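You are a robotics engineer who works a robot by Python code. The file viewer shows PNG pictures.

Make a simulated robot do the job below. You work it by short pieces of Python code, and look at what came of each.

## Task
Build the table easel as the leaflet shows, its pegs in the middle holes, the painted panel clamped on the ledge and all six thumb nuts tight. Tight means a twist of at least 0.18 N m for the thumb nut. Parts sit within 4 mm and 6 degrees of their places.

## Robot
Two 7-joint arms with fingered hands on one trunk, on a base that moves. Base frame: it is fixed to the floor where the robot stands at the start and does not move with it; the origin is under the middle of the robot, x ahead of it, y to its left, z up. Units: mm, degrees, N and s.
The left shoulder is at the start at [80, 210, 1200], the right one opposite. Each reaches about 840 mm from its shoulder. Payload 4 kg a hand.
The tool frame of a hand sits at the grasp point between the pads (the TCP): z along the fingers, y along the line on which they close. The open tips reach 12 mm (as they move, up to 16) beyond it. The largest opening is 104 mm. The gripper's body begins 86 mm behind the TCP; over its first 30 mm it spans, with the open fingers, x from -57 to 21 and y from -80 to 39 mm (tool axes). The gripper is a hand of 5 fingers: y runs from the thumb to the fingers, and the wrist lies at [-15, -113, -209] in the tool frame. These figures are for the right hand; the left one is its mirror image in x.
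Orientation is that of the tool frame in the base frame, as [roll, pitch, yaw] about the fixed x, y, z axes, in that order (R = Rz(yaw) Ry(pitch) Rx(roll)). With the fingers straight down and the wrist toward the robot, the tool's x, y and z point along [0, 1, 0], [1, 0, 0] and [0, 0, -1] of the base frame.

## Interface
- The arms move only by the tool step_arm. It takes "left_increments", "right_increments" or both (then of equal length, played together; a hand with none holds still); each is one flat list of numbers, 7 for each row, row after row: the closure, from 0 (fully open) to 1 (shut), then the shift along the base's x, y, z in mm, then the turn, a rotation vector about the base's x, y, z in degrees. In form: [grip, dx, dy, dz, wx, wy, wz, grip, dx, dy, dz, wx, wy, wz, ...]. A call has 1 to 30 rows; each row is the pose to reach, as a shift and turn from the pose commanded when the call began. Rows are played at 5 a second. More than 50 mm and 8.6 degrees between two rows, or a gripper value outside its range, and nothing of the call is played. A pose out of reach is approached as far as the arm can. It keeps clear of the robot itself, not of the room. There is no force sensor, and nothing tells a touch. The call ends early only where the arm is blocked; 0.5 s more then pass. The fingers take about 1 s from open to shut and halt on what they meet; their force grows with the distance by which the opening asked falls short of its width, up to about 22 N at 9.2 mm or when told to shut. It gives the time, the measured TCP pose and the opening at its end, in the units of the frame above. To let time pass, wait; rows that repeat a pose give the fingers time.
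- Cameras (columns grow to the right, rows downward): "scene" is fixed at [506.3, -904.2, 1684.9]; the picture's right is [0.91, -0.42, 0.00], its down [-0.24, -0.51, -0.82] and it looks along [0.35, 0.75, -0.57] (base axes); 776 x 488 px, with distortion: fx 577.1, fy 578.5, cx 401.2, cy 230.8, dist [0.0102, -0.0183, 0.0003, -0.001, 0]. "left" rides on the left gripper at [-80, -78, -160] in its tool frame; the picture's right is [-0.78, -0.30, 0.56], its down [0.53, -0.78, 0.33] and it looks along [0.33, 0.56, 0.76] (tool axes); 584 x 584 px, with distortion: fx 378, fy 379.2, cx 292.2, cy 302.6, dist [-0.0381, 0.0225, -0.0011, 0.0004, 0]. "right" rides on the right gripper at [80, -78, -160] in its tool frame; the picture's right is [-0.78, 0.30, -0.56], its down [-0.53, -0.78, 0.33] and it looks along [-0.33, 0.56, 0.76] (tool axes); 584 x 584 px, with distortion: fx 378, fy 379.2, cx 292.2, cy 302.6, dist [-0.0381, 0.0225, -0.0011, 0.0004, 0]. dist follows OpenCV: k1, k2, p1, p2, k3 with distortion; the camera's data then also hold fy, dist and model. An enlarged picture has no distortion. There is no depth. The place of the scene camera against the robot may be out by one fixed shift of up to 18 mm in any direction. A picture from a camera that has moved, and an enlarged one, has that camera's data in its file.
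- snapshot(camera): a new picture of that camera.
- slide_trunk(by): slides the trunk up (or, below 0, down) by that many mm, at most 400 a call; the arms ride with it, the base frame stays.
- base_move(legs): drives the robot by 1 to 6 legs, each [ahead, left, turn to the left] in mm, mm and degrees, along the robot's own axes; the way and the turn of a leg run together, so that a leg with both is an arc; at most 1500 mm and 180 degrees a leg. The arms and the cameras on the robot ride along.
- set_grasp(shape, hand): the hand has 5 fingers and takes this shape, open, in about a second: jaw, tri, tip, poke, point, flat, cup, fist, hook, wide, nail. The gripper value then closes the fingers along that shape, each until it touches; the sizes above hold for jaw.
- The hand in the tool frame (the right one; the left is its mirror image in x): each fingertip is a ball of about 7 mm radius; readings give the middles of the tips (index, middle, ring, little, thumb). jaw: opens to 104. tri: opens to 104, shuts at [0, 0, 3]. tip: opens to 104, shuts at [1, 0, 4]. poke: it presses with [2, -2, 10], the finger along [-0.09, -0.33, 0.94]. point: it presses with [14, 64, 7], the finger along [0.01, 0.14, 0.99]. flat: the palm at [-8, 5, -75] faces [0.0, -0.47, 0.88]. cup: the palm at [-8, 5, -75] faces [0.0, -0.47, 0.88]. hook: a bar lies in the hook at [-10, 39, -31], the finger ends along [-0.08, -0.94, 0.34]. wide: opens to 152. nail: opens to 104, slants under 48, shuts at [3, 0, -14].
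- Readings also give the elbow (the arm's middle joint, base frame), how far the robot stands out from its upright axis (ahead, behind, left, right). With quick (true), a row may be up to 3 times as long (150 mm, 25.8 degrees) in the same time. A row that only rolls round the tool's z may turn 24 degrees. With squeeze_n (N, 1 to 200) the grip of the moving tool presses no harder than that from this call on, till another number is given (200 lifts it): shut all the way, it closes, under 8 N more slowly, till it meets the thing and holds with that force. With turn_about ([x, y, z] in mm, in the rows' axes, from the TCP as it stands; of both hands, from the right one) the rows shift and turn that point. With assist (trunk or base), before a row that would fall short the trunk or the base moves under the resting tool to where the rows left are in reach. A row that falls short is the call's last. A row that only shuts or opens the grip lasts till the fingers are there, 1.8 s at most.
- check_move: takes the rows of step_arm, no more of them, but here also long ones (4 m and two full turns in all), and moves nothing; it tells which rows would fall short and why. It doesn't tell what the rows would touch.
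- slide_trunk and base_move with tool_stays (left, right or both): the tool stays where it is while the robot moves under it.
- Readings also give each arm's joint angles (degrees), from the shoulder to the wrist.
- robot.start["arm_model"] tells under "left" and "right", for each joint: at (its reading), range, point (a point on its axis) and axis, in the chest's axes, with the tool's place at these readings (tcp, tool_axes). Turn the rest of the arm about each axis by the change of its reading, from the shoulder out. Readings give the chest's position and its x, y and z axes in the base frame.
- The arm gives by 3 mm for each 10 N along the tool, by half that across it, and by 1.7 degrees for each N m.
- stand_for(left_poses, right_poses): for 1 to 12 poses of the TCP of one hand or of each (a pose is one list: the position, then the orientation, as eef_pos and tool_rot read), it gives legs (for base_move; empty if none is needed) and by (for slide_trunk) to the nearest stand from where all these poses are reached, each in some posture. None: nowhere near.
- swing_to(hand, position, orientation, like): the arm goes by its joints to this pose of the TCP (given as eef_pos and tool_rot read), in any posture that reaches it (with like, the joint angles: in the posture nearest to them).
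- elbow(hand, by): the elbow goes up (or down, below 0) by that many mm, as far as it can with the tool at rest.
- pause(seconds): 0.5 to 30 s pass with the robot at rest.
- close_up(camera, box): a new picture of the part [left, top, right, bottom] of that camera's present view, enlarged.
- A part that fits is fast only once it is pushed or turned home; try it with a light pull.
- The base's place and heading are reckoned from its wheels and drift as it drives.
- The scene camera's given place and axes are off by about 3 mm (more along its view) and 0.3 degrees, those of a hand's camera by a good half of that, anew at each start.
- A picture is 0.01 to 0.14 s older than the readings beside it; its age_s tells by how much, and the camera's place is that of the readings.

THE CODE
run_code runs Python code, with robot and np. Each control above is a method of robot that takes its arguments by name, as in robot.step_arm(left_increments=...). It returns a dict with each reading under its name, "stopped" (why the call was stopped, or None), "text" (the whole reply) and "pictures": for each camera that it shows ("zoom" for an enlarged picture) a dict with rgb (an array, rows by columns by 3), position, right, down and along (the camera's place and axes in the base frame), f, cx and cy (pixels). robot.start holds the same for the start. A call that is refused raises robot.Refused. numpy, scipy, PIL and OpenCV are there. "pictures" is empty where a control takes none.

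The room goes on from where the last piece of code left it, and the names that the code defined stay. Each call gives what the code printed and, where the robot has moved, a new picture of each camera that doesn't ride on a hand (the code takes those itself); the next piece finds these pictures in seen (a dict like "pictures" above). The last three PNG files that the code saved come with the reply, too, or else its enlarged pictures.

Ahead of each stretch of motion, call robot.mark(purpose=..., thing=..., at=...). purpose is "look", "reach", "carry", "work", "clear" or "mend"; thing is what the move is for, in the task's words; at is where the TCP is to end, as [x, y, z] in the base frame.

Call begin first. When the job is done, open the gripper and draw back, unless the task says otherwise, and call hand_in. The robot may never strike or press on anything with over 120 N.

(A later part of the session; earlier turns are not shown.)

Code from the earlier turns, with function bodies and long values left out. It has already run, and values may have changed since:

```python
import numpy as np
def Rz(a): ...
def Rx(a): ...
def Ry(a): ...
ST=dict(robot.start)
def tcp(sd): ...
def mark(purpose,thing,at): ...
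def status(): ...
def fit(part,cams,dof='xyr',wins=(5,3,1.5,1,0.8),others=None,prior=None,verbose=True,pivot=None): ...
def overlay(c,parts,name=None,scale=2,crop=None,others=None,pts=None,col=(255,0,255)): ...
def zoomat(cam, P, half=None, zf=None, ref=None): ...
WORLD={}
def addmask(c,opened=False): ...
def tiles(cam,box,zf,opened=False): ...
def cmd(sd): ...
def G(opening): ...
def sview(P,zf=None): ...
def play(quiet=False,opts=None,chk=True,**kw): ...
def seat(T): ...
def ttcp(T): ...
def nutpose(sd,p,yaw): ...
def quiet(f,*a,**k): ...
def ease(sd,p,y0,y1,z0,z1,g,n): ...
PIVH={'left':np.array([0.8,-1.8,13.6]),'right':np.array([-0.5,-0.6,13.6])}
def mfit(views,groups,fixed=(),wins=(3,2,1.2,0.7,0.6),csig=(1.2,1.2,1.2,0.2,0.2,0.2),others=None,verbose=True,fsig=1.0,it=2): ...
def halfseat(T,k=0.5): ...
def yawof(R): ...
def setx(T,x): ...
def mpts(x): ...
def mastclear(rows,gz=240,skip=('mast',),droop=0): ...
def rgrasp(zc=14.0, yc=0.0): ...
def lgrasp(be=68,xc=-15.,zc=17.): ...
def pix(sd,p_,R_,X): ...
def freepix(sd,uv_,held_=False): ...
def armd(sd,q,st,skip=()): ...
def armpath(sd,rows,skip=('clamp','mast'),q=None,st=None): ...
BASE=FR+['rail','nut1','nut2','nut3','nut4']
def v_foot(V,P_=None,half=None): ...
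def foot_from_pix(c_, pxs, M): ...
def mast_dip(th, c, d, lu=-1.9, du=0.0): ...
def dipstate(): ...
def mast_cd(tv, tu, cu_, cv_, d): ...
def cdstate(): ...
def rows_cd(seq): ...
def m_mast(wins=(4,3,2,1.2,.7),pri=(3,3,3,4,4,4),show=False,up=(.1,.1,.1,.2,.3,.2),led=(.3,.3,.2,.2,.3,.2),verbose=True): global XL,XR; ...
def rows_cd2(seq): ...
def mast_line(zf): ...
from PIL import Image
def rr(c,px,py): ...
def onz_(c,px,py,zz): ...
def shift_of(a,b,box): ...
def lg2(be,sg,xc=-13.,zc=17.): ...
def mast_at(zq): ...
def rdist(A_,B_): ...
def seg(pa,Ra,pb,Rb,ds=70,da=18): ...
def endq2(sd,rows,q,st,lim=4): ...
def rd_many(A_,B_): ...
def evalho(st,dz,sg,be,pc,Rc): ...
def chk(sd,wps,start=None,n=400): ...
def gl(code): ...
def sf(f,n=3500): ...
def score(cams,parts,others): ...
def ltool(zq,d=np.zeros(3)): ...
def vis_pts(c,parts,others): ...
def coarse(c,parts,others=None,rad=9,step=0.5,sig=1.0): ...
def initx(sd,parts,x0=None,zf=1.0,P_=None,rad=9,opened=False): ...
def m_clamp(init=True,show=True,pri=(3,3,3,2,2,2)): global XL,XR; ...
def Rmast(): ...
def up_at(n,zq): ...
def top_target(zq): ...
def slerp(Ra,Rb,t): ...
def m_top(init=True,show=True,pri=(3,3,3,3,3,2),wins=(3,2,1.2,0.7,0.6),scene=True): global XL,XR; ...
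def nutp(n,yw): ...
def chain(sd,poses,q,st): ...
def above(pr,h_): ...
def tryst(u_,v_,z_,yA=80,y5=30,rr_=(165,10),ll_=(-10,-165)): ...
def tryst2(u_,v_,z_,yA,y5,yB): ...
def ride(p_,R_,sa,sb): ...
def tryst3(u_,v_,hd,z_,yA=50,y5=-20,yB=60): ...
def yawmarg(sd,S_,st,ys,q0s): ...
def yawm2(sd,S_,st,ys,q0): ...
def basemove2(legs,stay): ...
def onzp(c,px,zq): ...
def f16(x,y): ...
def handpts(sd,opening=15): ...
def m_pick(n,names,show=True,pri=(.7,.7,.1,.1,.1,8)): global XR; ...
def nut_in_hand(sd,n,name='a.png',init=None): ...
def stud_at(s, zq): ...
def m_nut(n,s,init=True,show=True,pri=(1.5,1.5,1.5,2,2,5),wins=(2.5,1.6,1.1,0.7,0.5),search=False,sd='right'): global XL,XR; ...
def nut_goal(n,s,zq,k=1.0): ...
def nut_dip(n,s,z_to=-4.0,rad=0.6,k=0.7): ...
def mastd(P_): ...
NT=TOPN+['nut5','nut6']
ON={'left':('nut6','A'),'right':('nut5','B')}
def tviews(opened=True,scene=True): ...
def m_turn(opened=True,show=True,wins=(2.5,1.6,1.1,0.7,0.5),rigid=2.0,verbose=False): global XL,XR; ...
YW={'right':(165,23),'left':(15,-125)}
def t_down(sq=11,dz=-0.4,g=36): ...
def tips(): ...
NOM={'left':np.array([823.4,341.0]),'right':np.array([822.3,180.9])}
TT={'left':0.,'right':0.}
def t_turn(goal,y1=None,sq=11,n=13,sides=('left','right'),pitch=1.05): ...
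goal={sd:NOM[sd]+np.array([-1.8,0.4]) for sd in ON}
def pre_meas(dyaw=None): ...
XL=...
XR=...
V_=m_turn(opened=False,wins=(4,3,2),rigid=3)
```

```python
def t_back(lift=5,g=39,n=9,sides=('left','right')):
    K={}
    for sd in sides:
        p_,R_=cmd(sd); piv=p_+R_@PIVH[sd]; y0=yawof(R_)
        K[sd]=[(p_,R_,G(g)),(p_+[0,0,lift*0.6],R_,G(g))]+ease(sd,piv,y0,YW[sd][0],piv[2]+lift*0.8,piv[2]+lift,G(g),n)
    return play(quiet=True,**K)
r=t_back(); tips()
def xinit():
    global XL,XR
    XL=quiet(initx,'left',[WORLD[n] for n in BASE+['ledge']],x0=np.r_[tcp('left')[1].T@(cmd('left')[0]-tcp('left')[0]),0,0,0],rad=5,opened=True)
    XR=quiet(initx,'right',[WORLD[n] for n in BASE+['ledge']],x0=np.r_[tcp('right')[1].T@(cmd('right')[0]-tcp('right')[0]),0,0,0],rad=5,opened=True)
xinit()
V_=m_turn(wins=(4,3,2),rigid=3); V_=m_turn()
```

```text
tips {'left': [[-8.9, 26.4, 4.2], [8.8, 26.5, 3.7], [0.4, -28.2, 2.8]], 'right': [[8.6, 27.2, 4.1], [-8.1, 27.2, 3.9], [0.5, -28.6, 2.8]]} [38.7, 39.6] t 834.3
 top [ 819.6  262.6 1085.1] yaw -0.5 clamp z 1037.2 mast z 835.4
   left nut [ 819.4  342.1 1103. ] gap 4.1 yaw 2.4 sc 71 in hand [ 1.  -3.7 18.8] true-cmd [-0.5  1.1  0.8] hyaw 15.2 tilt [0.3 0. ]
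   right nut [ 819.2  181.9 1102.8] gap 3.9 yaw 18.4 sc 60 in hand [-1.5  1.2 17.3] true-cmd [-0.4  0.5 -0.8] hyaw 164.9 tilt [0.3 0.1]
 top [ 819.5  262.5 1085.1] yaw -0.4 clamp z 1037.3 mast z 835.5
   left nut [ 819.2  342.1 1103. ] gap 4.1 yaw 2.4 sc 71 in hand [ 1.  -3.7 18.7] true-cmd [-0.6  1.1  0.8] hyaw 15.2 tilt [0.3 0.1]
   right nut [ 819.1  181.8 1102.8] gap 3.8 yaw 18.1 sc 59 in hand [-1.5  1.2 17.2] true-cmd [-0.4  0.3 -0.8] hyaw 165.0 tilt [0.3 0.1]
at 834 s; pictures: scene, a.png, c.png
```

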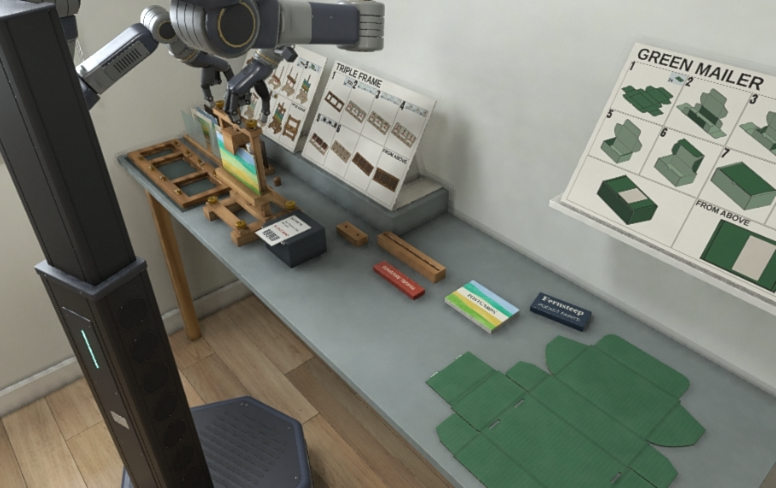

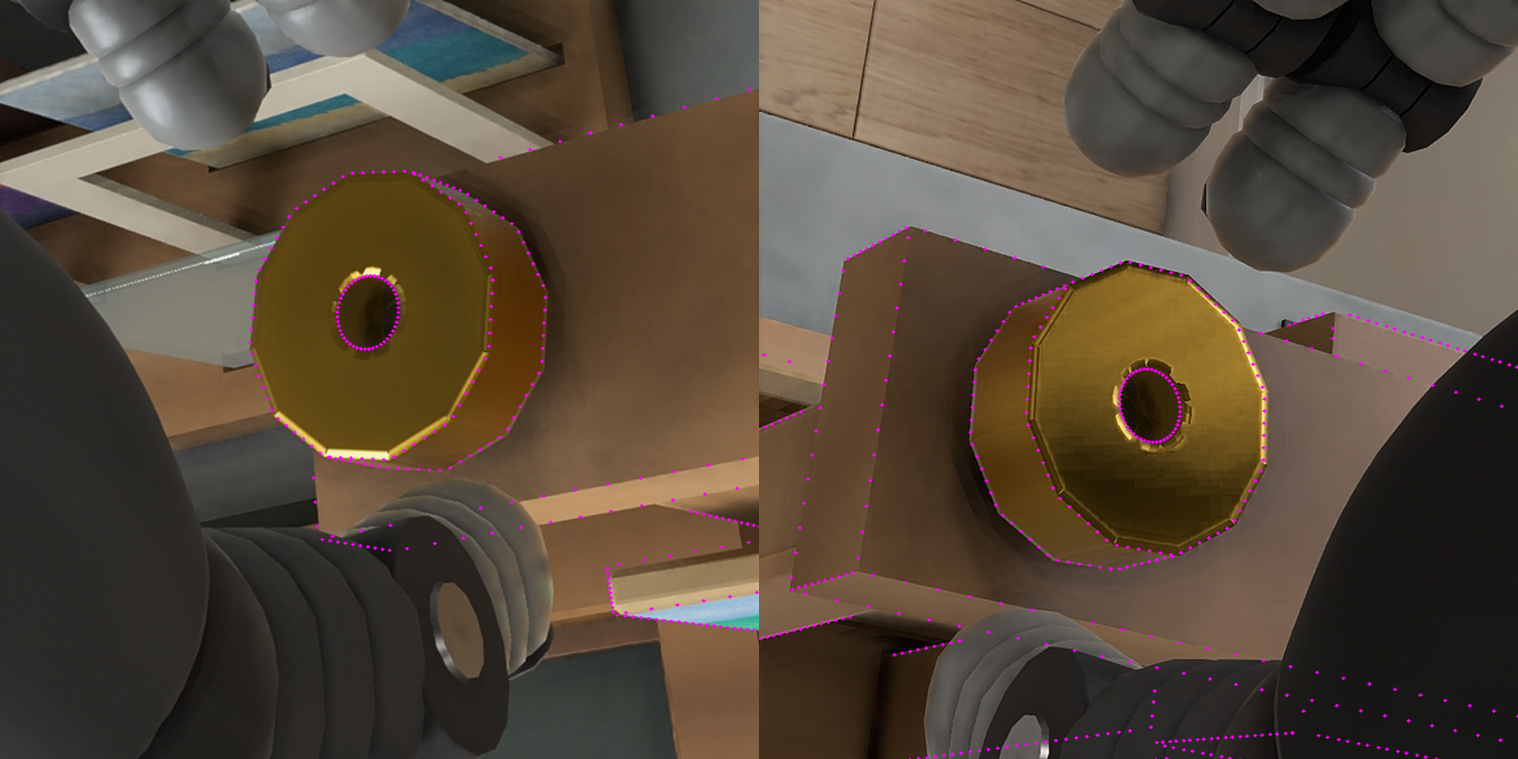

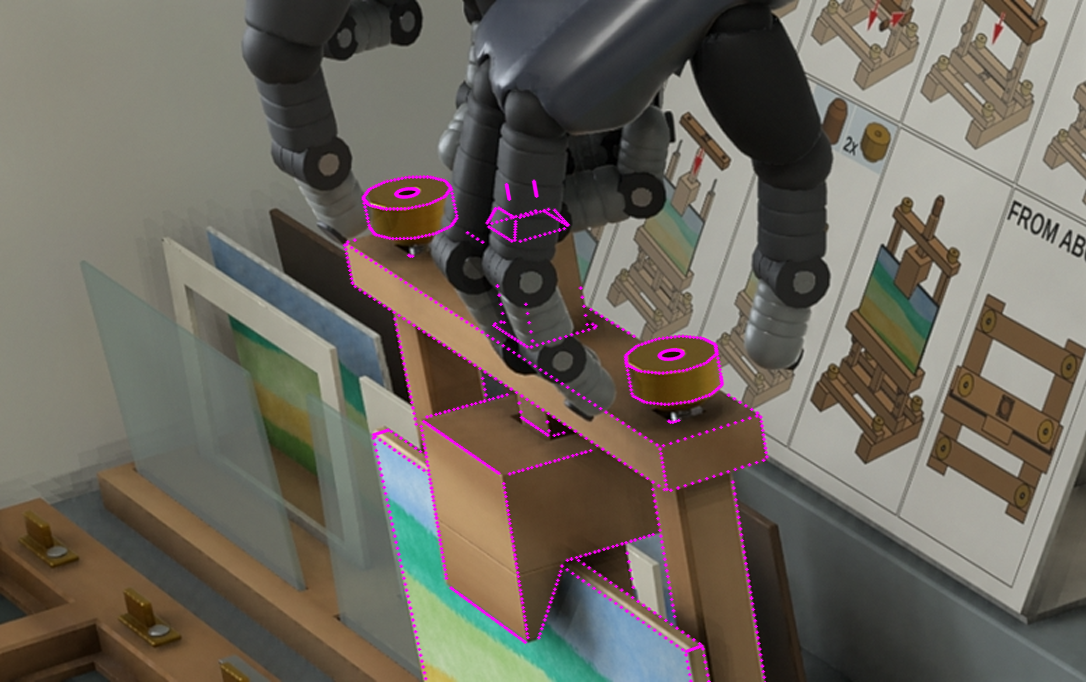

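```python
ENDOFF={'left':np.array([-1.7,0.4]),'right':np.array([-1.7,0.5])}
def t_cycle(sq=11,n=13,lift=5,g=39,dz=-0.4,k=0.8,pitch=1.05,sides=('left','right')):
    K={}
    zb=WORLD['top'].p[2]+13.85
    dm=np.mean([NOM[sd]-WORLD[ON[sd][0]].p[:2] for sd in ON],0)
    for sd in sides:
        q=WORLD[ON[sd][0]]; z_=max(q.p[2]+dz,zb+0.4); y0,y1=YW[sd]
        piv=np.r_[q.p[:2],z_]; p_,R_=nutpose(sd,piv,y0)
        rows=[(p_+[0,0,1.5],R_,G(g)),(p_,R_,G(g)),(p_,R_,1.0),(p_,R_,1.0)]
        zt=max(z_-pitch*(y0-y1)/360,zb+0.3)
        d=np.r_[np.clip(k*np.array([NOM[sd][0]-q.p[0],dm[1]]),-2.5,2.5),0]; e=np.r_[-ENDOFF[sd],0]
        tr=ease(sd,piv,y0,y1,z_,zt,1.0,n)
        rows+=[(a+d*min(1,(i+1)/5)+e*(i+1)/n,b,g_) for i,(a,b,g_) in enumerate(tr)]
        pe,Re,_=rows[-1]; nb=9
        bk=ease(sd,piv,y1,y0,zt+lift*0.8,zt+lift,G(g),nb)
        rows+=[(pe,Re,G(g)),(pe+[0,0,lift*0.6],Re,G(g))]+[(a+d+e*(1-(i+1)/nb),b,g_) for i,(a,b,g_) in enumerate(bk)]
        K[sd]=rows; TT[sd]+=y0-y1
    return play(opts=dict(squeeze_n=sq),quiet=True,**K)
def t_look(show=False):
    global V_
    old={sd:WORLD[ON[sd][0]].yaw() for sd in ON}
    pre_meas(); xinit(); quiet(m_turn,wins=(4,3,2),rigid=3,show=False); V_=m_turn(show=show)
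    halfseat(V_[0],0.6); halfseat(V_[1],0.6)
    print('   slip',{sd:round(((WORLD[ON[sd][0]].yaw()-old[sd]+(YW[sd][0]-YW[sd][1]))+15)%30-15,1) for sd in ON},'TT',{k:round(v) for k,v in TT.items()},'t',ST['t'])
    return all(np.abs(((ttcp(V_[i])[1]).T@(WORLD[ON[sd][0]].p-ttcp(V_[i])[0]))[:2]-PIVH[sd][:2]).max()<4.5 for i,sd in enumerate(('left','right')))
halfseat(V_[0],0.6); halfseat(V_[1],0.6)
for it in range(3):
    t_cycle()
    if not t_look(show=it==2): print('check'); break
```

```text
top [ 820.6  261.5 1085.4] yaw -0.5 clamp z 1037.5 mast z 835.6
   left nut [ 820.6  341.6 1102.8] gap 3.6 yaw 16.9 sc 67 in hand [ 0.9 -4.2 18.8] true-cmd [1.1 0.9 0.8] hyaw 15.0 tilt [0.1 0.1]
   right nut [ 820.1  180.6 1102.7] gap 3.4 yaw 7.4 sc 67 in hand [-1.4  1.8 18.3] true-cmd [ 0.2 -0.4  0.4] hyaw 165.2 tilt [-0.1 -0.3]
   slip {'left': np.float64(4.4), 'right': np.float64(11.3)} TT {'left': 280, 'right': 284} t 842.4
 top [ 820.3  261.9 1085.4] yaw -0.5 clamp z 1037.4 mast z 835.6
   left nut [ 820.5  341.6 1102.3] gap 3.1 yaw 0.7 sc 71 in hand [ 1.8 -3.4 17.7] true-cmd [-0.6 -0.3 -0.6] hyaw 15.0 tilt [ 0.  -0.2]
   right nut [ 819.8  181.8 1102.2] gap 3.0 yaw 14.7 sc 64 in hand [-1.8  1.6 18.4] true-cmd [-0.5  0.8  0.2] hyaw 165.2 tilt [-0.3  0.1]
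   slip {'left': np.float64(3.8), 'right': np.float64(-0.7)} TT {'left': 420, 'right': 426} t 850.9
 top [ 820.4  262.  1085.5] yaw -0.6 clamp z 1037.5 mast z 835.7
   left nut [ 820.8  341.4 1102.1] gap 2.8 yaw 16.4 sc 67 in hand [ 2.3 -3.4 17.9] true-cmd [-0.1 -0.5 -0. ] hyaw 15.3 tilt [ 0.1 -0.2]
   right nut [ 820.   181.3 1102. ] gap 2.7 yaw 25.5 sc 66 in hand [-1.   1.7 18.1] true-cmd [-0.1  0.4  0.1] hyaw 165.0 tilt [-0.1  0. ]
   slip {'left': np.float64(5.7), 'right': np.float64(2.8)} TT {'left': 560, 'right': 568} t 859.5
at 859 s; pictures: scene, a.png, c.png
```

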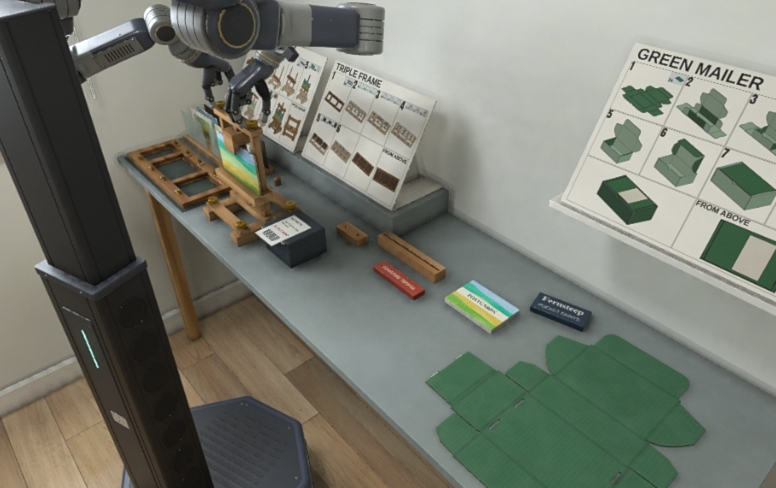

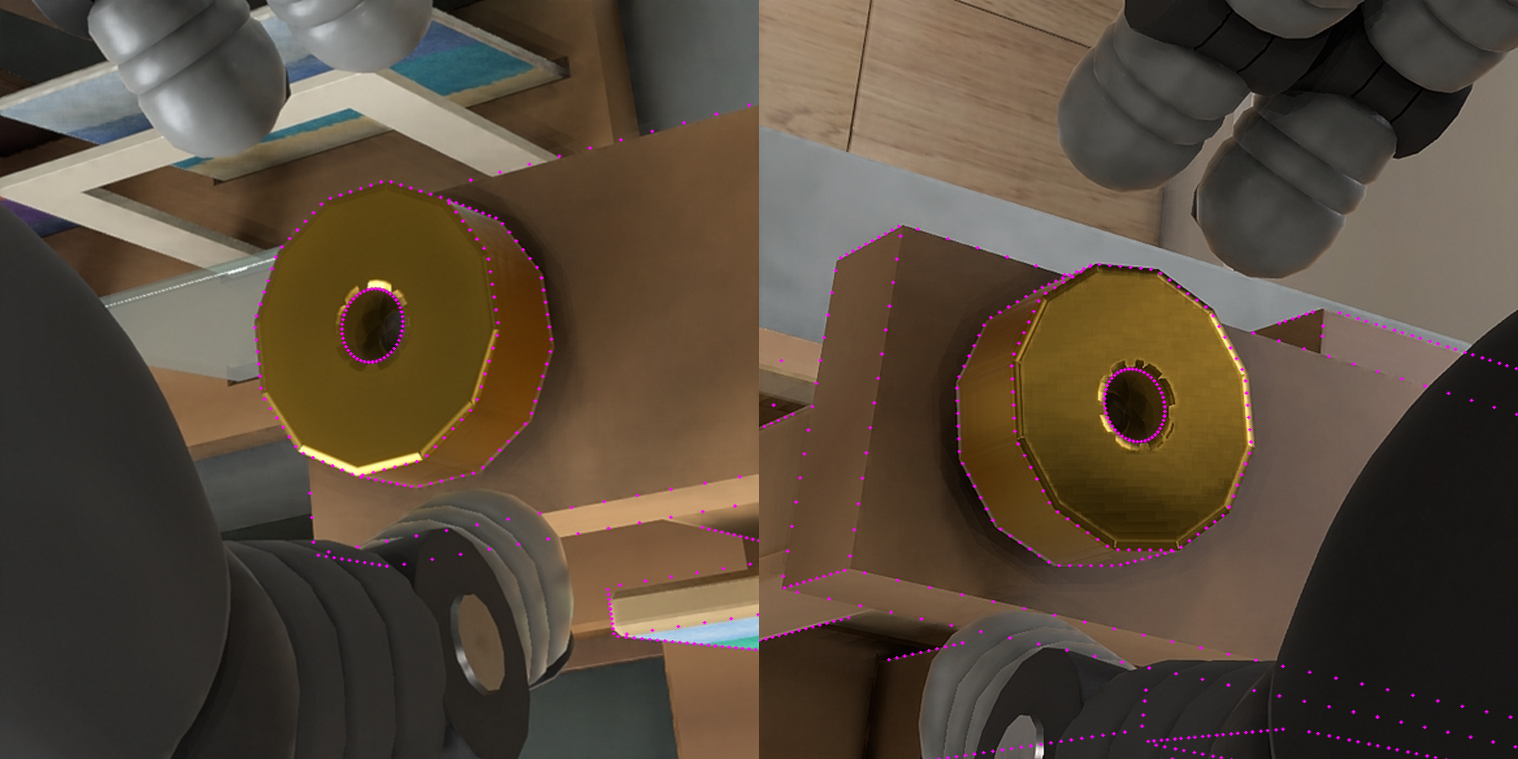

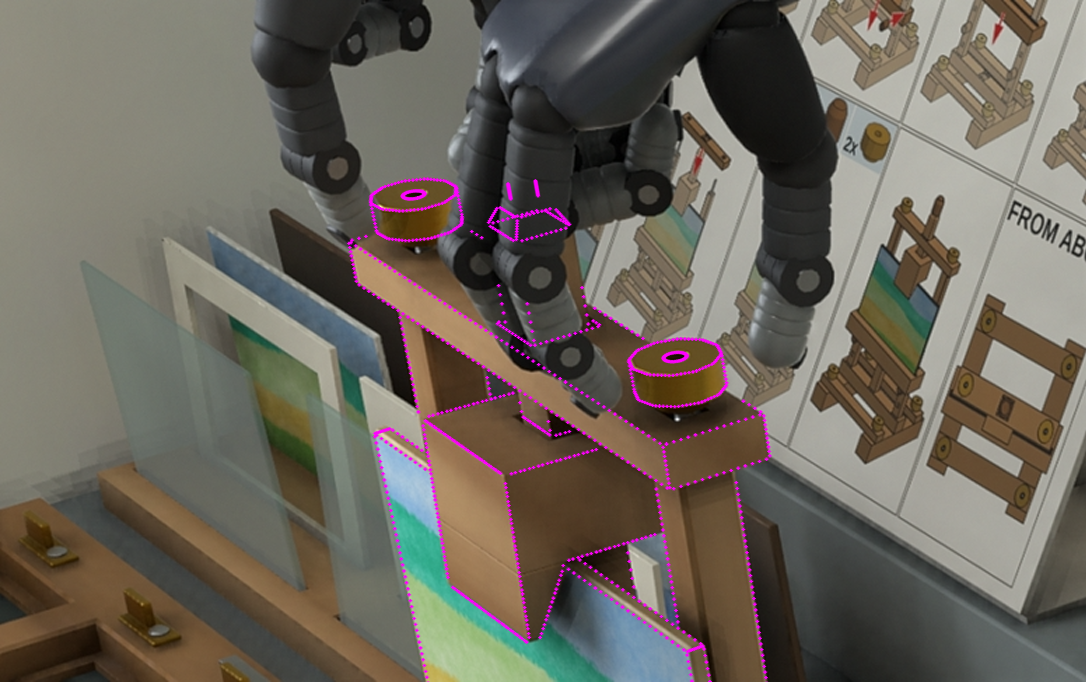

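```python
for it in range(4):
    t_cycle(k=0.6)
    ok=t_look(show=it==3); print('   q',np.round(ST['left_joint angles']).astype(int).tolist(),np.round(ST['right_joint angles']).astype(int).tolist())
    if not ok: print('check'); break
```

```text
top [ 820.2  261.6 1085.5] yaw -0.4 clamp z 1037.5 mast z 835.7
   left nut [ 820.4  341.4 1101.7] gap 2.4 yaw 0.4 sc 71 in hand [ 1.1 -3.8 18.1] true-cmd [ 0.1  0.4 -0.1] hyaw 14.9 tilt [-0.1  0.4]
   right nut [ 819.9  180.9 1101.6] gap 2.3 yaw 6.9 sc 65 in hand [-1.8  1.7 17.9] true-cmd [-0.1 -0.6 -0.3] hyaw 164.9 tilt [ 0.3 -0. ]
   slip {'left': np.float64(4.0), 'right': np.float64(3.4)} TT {'left': 700, 'right': 710} t 867.5
   q [72, 44, -97, 119, 23, -77, 38] [12, 76, -97, 72, 117, -77, -91]
 top [ 820.   261.2 1085.5] yaw -0.3 clamp z 1037.5 mast z 835.7
   left nut [ 820.2  341.9 1101.4] gap 2.1 yaw 16.3 sc 69 in hand [ 2.5 -3.3 17.7] true-cmd [-0.1 -0.5 -0.4] hyaw 15.3 tilt [ 0.1 -0.3]
   right nut [ 819.8  180.4 1101.2] gap 1.9 yaw 23.4 sc 66 in hand [-1.5  1.4 17. ] true-cmd [-0.2 -0.6 -1.3] hyaw 165.0 tilt [-0.3  0.1]
   slip {'left': np.float64(5.9), 'right': np.float64(8.4)} TT {'left': 840, 'right': 852} t 875.4
   q [72, 48, -99, 119, 24, -75, 42] [12, 76, -97, 72, 117, -77, -91]
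 top [ 820.1  261.1 1085.5] yaw -0.2 clamp z 1037.5 mast z 835.7
   left nut [ 820.2  342.1 1101. ] gap 1.6 yaw 1.7 sc 71 in hand [ 2.4 -3.9 18.5] true-cmd [ 0.5 -0.7  0.3] hyaw 14.7 tilt [-0.   0.2]
   right nut [ 819.9  180.2 1100.8] gap 1.5 yaw 5.7 sc 67 in hand [-1.1  1.7 18.6] true-cmd [0.2 0.  0.4] hyaw 165.0 tilt [0.2 0.3]
   slip {'left': np.float64(5.4), 'right': np.float64(4.3)} TT {'left': 980, 'right': 994} t 883.7
   q [70, 53, -101, 119, 26, -73, 46] [12, 76, -97, 72, 117, -76, -91]
 top [ 820.7  261.1 1085.6] yaw -0.3 clamp z 1037.5 mast z 835.7
   left nut [ 820.7  341.9 1100.6] gap 1.2 yaw 15.7 sc 69 in hand [ 1.7 -2.9 17.8] true-cmd [-0.  -0.6 -0.4] hyaw 14.9 tilt [-0.3 -0.1]
   right nut [ 820.2  180.2 1100.4] gap 1.0 yaw 19.0 sc 64 in hand [-1.7  1.6 18.5] true-cmd [ 0.3 -0.3  0.3] hyaw 164.9 tilt [-0.  -0.1]
   slip {'left': np.float64(4.0), 'right': np.float64(5.3)} TT {'left': 1120, 'right': 1136} t 892.2
   q [70, 54, -101, 119, 27, -73, 47] [11, 76, -97, 72, 116, -77, -90]
at 892 s; pictures: scene, a.png, c.png
```

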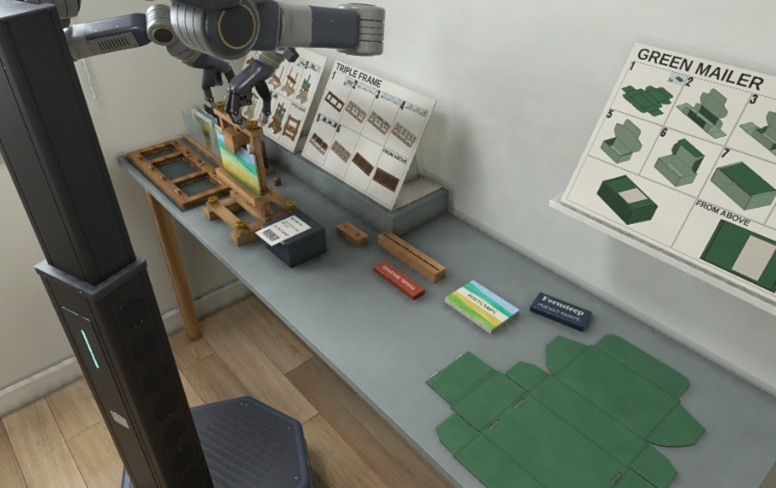

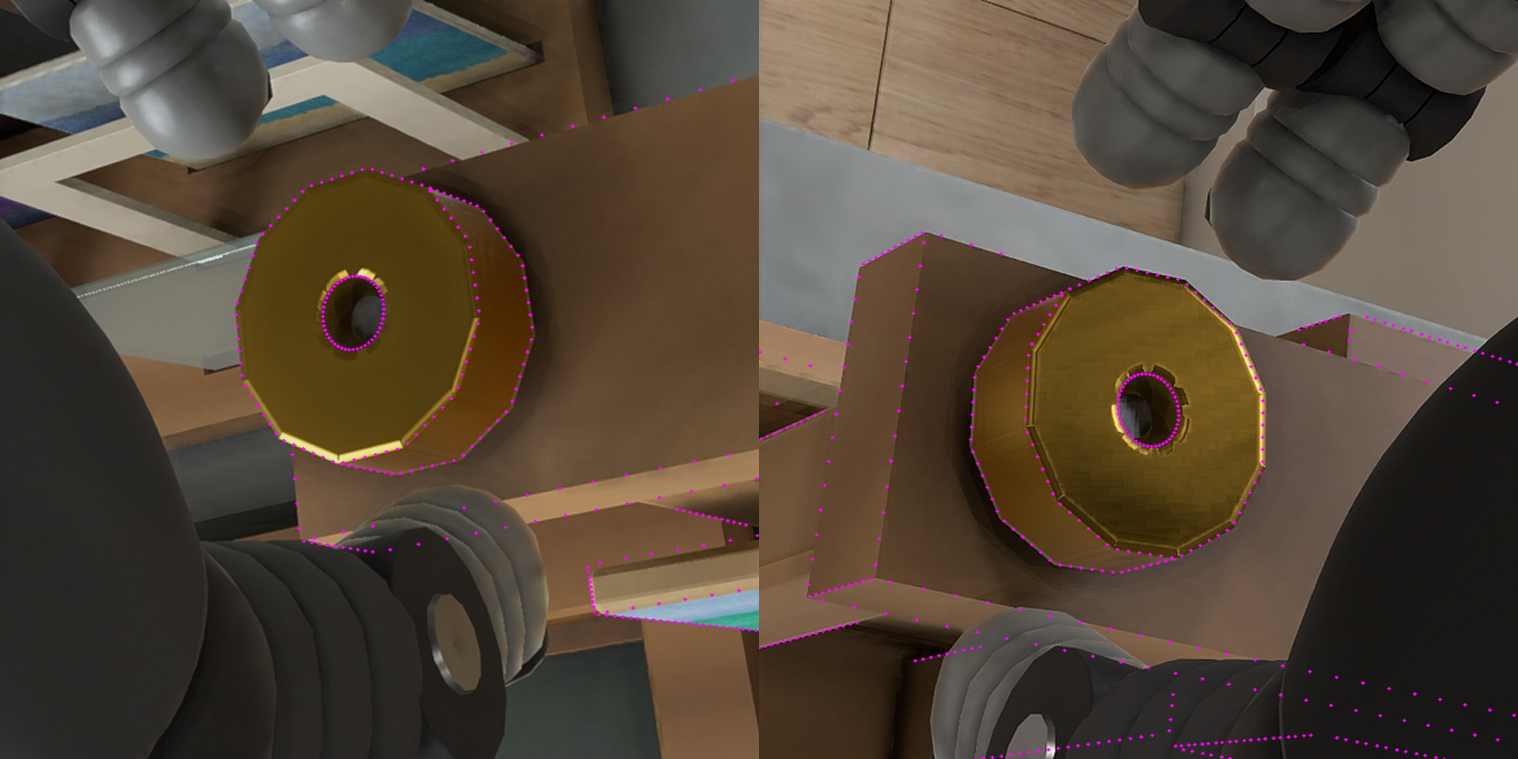

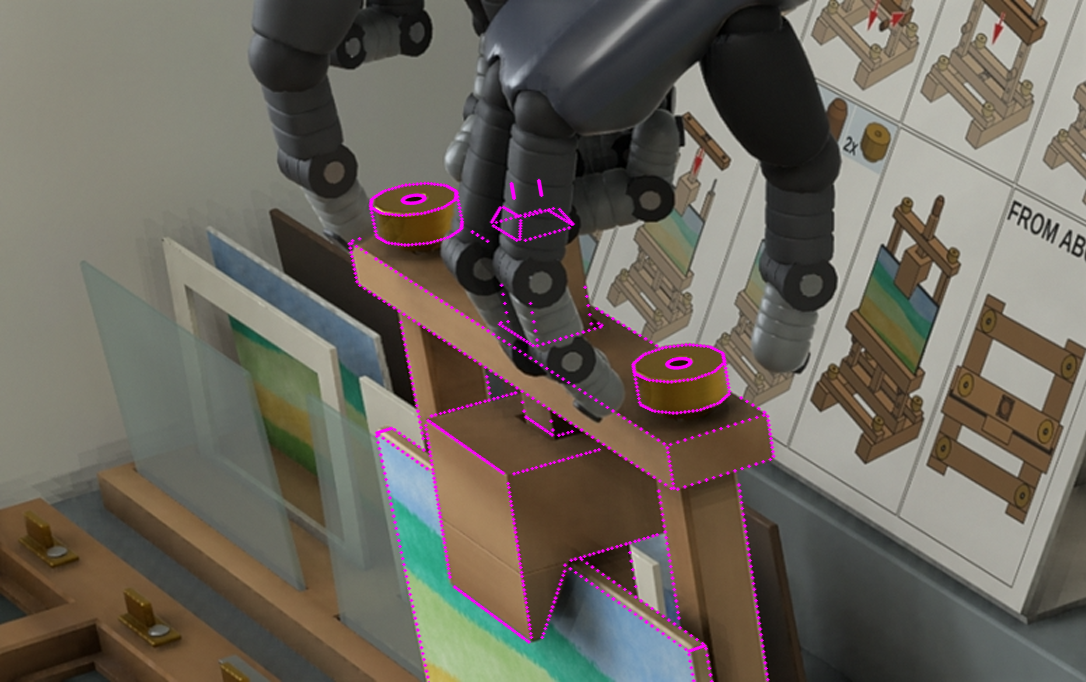

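```python
t_cycle(k=0.6); ok=t_look()
SEATED=set()
def t_staged(sq=12,nch=3,lim=-2.8,k=0.6):
    t_down(sq=sq); tips()
    zb=WORLD['top'].p[2]+13.85
    dm=np.mean([NOM[sd]-WORLD[ON[sd][0]].p[:2] for sd in ON],0)
    d={sd:np.r_[np.clip(k*np.array([NOM[sd][0]-WORLD[ON[sd][0]].p[0],dm[1]]),-2.5,2.5),0] for sd in ON}
    for j in range(nch):
        K={}
        for sd in ON:
            p_,R_=cmd(sd); piv=p_+R_@PIVH[sd]; y0=yawof(R_)
            if sd in SEATED:
                if j==0: K[sd]=[(p_+d[sd]*min(1,(i+1)/4),R_,1.0) for i in range(5)]
                continue
            dy_=(YW[sd][0]-YW[sd][1])/nch; e=np.r_[-ENDOFF[sd],0]/nch
            tr=ease(sd,piv,y0,y0-dy_,piv[2],max(piv[2]-dy_/360,zb+0.3),1.0,5)
            K[sd]=[(a+(d[sd]*min(1,(i+1)/4) if j==0 else 0)+e*(i+1)/5,b,g_) for i,(a,b,g_) in enumerate(tr)]
            TT[sd]+=dy_
        if not K: break
        play(opts=dict(squeeze_n=sq),quiet=True,**K); tips()
        for sd in ON:
            if sd not in SEATED and ST[sd+'_fingertips'][4][0]<lim: SEATED.add(sd); print('  seated',sd,round(TT[sd]))
        if SEATED: break
if ok: t_staged()
print(TT,SEATED)
```

```text
top [ 820.1  261.2 1085.5] yaw -0.1 clamp z 1037.5 mast z 835.7
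   left nut [ 820.2  342.3 1100.2] gap 0.8 yaw 28.6 sc 71 in hand [ 1.2 -4.3 18. ] true-cmd [ 0.3  0.8 -0.2] hyaw 15.0 tilt [ 0.2 -0. ]
   right nut [ 820.   180.2 1100. ] gap 0.6 yaw 1.9 sc 68 in hand [-1.3  1.3 18. ] true-cmd [-0.1  0.2 -0.3] hyaw 165.0 tilt [-0.2  0. ]
   slip {'left': np.float64(3.0), 'right': np.float64(4.9)} TT {'left': 1260, 'right': 1278} t 900.5
  tips {'left': [[-8.5, 14.2, 3.5], [8.7, 14.6, 3.7], [-0.1, -17.0, 3.0]], 'right': [[9.7, 14.8, 4.3], [-8.1, 17.1, 4.0], [0.4, -16.6, 2.9]]} [16.7, 17.0] t 903.1
  tips {'left': [[-8.5, 14.2, 3.5], [8.7, 14.6, 3.7], [-1.7, -16.7, 3.4]], 'right': [[9.1, 14.0, 4.4], [-8.1, 17.1, 4.0], [0.4, -16.6, 2.9]]} [16.7, 16.2] t 905.0
  tips {'left': [[-8.5, 14.2, 3.5], [8.7, 14.6, 3.7], [-1.7, -16.7, 3.4]], 'right': [[9.1, 14.0, 4.4], [-8.6, 17.5, 2.6], [0.4, -16.6, 2.9]]} [16.7, 16.0] t 906.6
  tips {'left': [[-8.5, 14.2, 3.5], [8.4, 16.0, 3.9], [-0.7, -16.8, 2.5]], 'right': [[9.1, 14.0, 4.4], [-8.0, 16.4, 4.2], [0.4, -16.6, 2.9]]} [16.7, 16.0] t 908.0
{'left': np.float64(1400.0000000000002), 'right': np.float64(1419.9999999999998)} set()
at 908 s; pictures: scene, 7578_zoom.png, 7579_zoom.png, 7580_zoom.png
```

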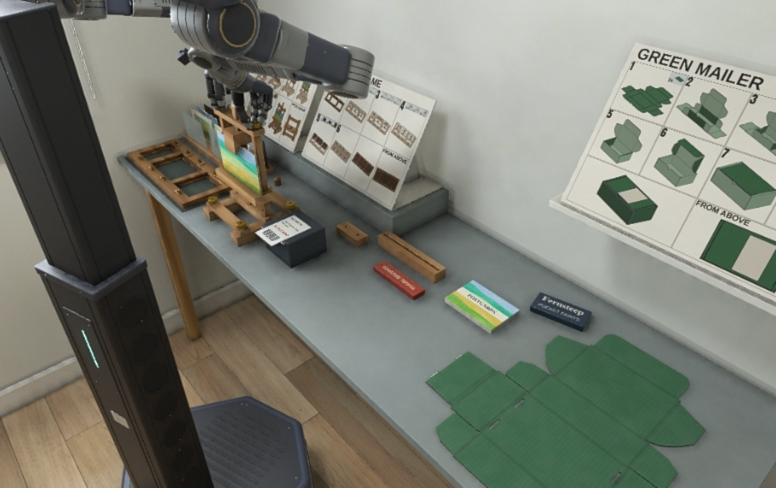

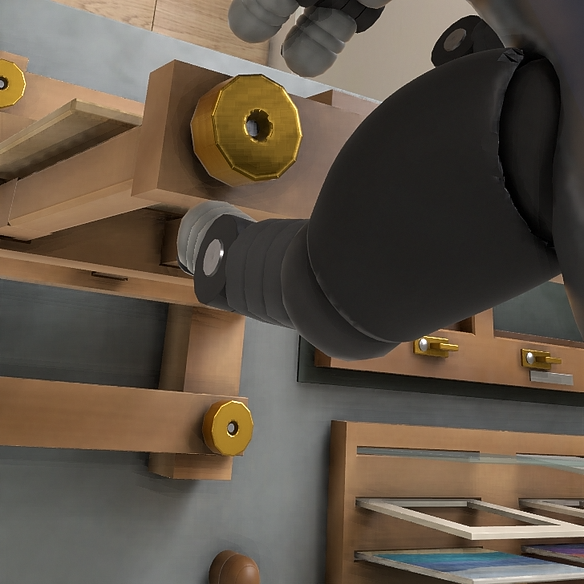

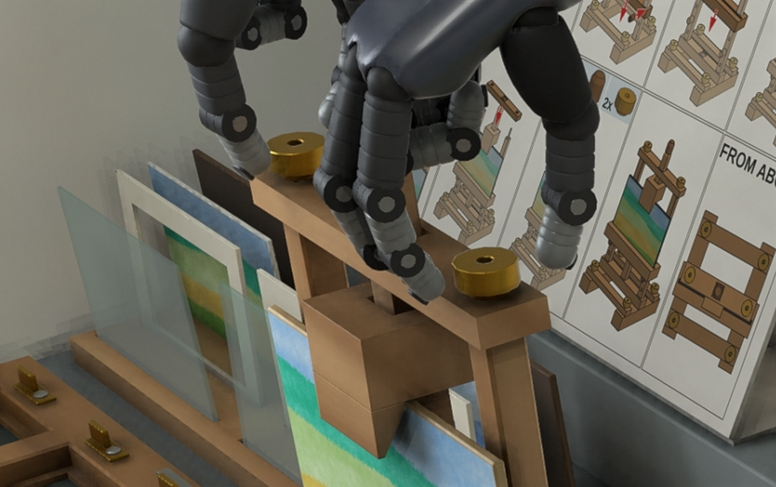

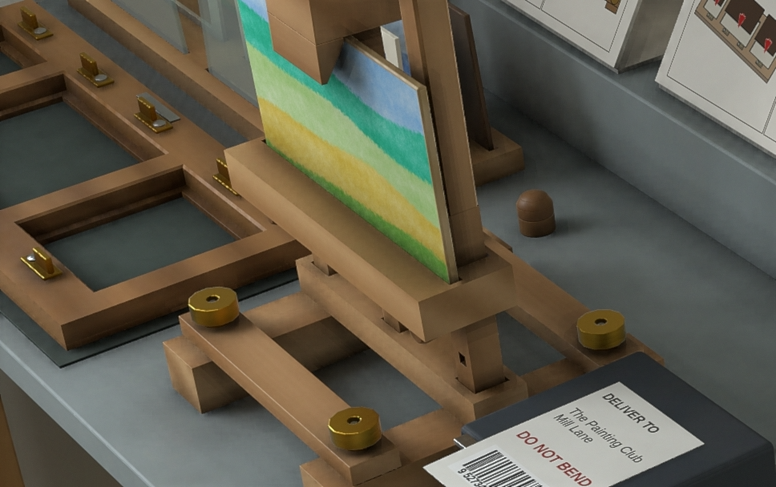

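```python
import inspect
print(TT,SEATED,ON,YW,NOM,ENDOFF)
print(PIVH)
status()
```

```text
{'left': np.float64(1400.0000000000002), 'right': np.float64(1419.9999999999998)} set() {'left': ('nut6', 'A'), 'right': ('nut5', 'B')} {'right': (165, 23), 'left': (15, -125)} {'left': array([823.4, 341. ]), 'right': array([822.3, 180.9])} {'left': array([-1.7,  0.4]), 'right': array([-1.7,  0.5])}
{'left': array([ 0.9, -1.8, 13.6]), 'right': array([-1.7,  0.1, 13.6])}
left [ 826.36  337.35 1112.7 ] rot [   0.5    -0.71 -125.55] open 16.7 tri q [41, 74, -95, 70, 110, -95, -115] elb [612.0, 501.0, 1372.0]
right [ 827.46  178.54 1110.8 ] rot [-0.22  0.06 22.35] open 16.0 tri q [10, 60, -98, 108, 22, -96, 94] elb [883.0, -133.0, 1301.0]
stand [ 479.09   13.08   19.45 1449.1 ] t 908.0
at 908 s; pictures: none, as the robot has not moved
```

```python
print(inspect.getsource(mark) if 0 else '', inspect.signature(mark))
mark('work','thumb nuts on the top bar',[820,261,1112])
t_back()
ok=t_look(show=True); print(ok)
```

```text
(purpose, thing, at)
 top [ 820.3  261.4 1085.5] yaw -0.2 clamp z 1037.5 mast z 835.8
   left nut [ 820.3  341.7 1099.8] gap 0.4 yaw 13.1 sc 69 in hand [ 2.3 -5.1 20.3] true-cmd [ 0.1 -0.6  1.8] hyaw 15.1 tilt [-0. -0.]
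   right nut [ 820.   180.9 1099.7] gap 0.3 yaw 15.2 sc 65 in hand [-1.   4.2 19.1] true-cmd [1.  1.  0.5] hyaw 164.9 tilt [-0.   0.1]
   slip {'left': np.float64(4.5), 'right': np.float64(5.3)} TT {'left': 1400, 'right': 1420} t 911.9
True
at 912 s; pictures: scene, a.png, c.png
```

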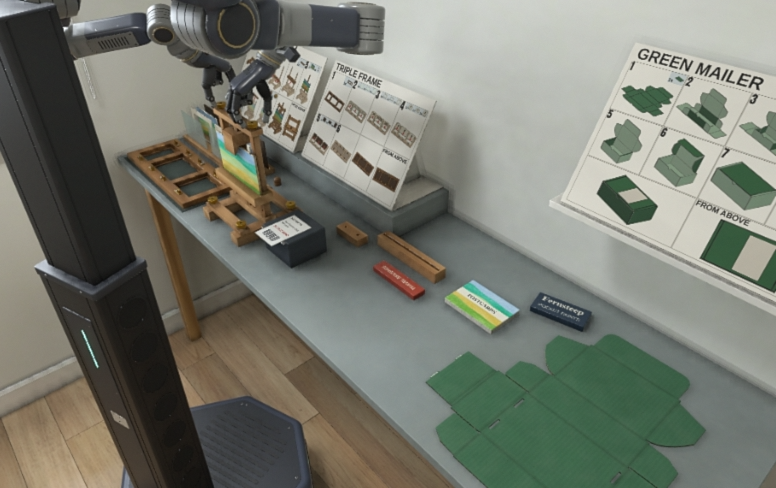

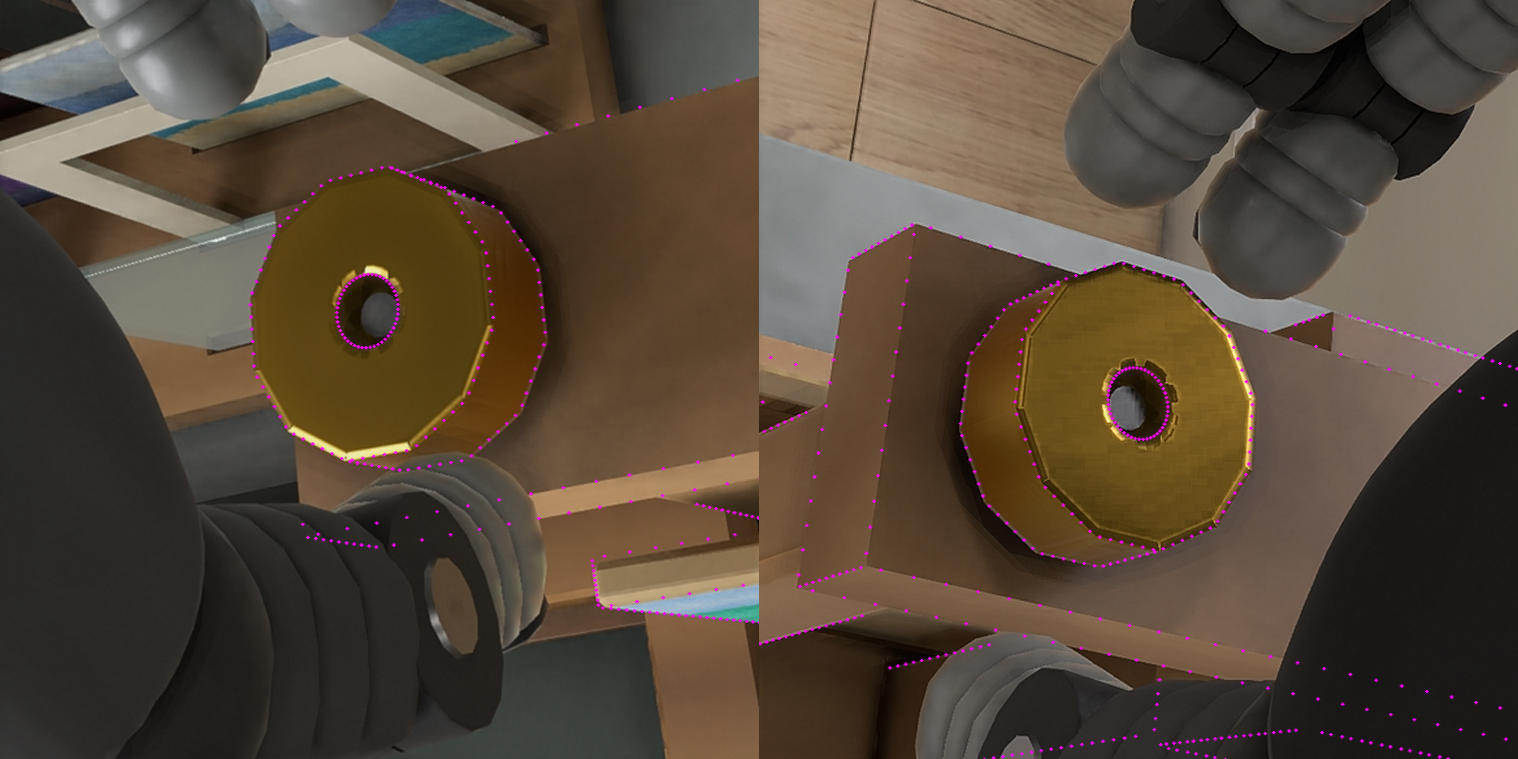

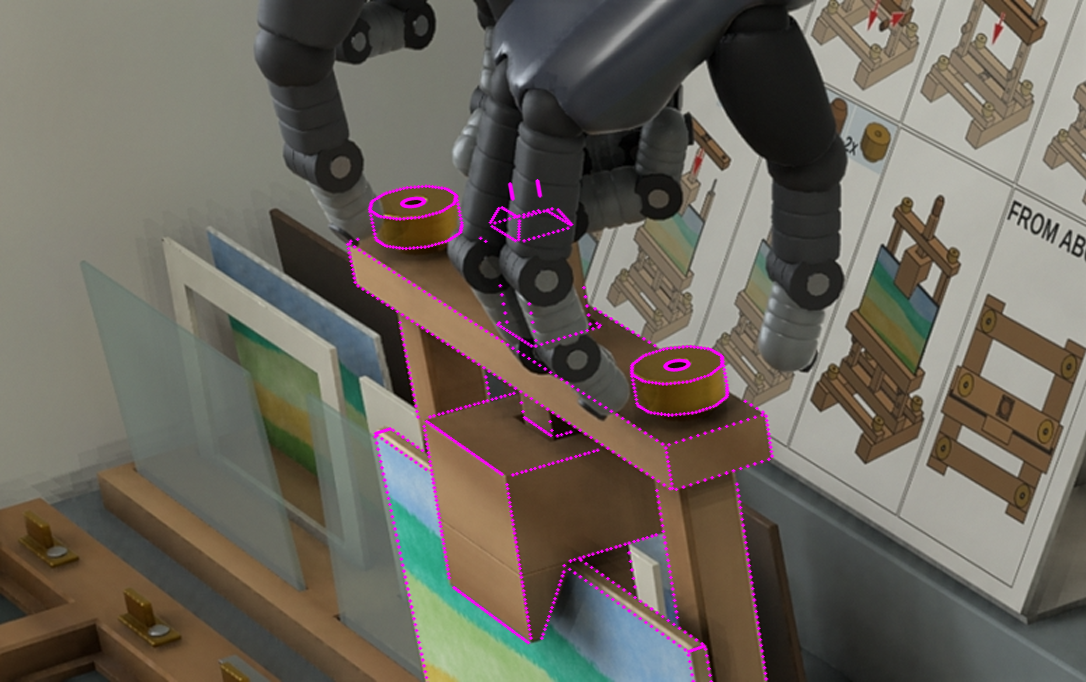

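```python
t_staged(); print(TT,SEATED); status()
```

```text
tips {'left': [[-8.1, 15.6, 4.6], [9.4, 13.9, 4.4], [0.3, -19.1, 3.2]], 'right': [[9.7, 13.8, 4.6], [-9.2, 16.9, 2.0], [0.1, -19.1, 2.6]]} [18.6, 20.6] t 914.1
  tips {'left': [[-8.1, 15.6, 4.6], [8.9, 13.3, 4.2], [-1.0, -19.0, 2.9]], 'right': [[9.7, 10.5, 4.1], [-9.0, 15.8, 4.5], [-0.4, -17.6, 2.9]]} [17.4, 16.9] t 915.6
  tips {'left': [[-9.2, 14.6, 3.9], [8.9, 13.3, 4.2], [-0.6, -18.1, 2.5]], 'right': [[9.7, 10.5, 4.1], [-8.0, 15.4, 5.2], [-0.4, -16.8, 3.0]]} [16.8, 16.2] t 917.2
  tips {'left': [[-9.2, 14.6, 3.9], [9.8, 13.5, 3.4], [-1.9, -17.9, 3.3]], 'right': [[8.0, 10.1, 2.7], [-8.0, 15.4, 5.2], [-0.8, -18.2, 1.9]]} [16.7, 17.1] t 918.7
{'left': np.float64(1540.0000000000005), 'right': np.float64(1561.9999999999995)} set()
left [ 828.25  335.7  1112.  ] rot [   0.45   -0.6  -125.45] open 16.7 tri q [40, 75, -95, 70, 111, -95, -115] elb [615.0, 500.0, 1370.0]
right [ 824.96  181.23 1111.5 ] rot [ 0.16 -0.28 22.75] open 17.1 tri q [10, 60, -98, 108, 21, -96, 94] elb [884.0, -136.0, 1300.0]
stand [ 479.12   13.17   19.55 1448.3 ] t 918.7
at 919 s; pictures: scene
```

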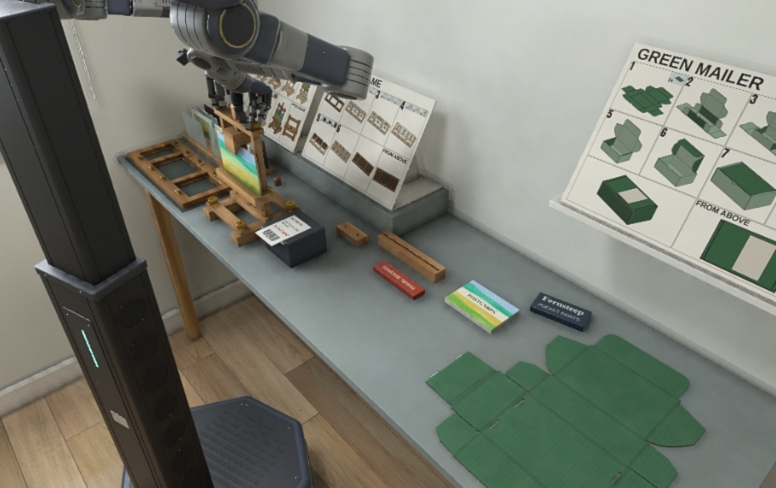

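```python
t_back()
ok=t_look(show=True); print(ok)
```

```text
top [ 820.5  260.8 1085.3] yaw -0.3 clamp z 1037.4 mast z 835.8
   left nut [ 820.7  341.1 1099.4] gap 0.2 yaw 8.9 sc 69 in hand [ 1.6 -4.8 18.4] true-cmd [-0.1  0.  -0.5] hyaw 15.0 tilt [0.1 0.4]
   right nut [ 820.5  181.  1099.3] gap 0.1 yaw 15.7 sc 63 in hand [-2.6  2.6 17.5] true-cmd [-0.6 -0.8 -1.4] hyaw 164.9 tilt [0.4 0. ]
   slip {'left': np.float64(-14.2), 'right': np.float64(-7.5)} TT {'left': 1540, 'right': 1562} t 923.2
True
at 923 s; pictures: scene, a.png, c.png
```

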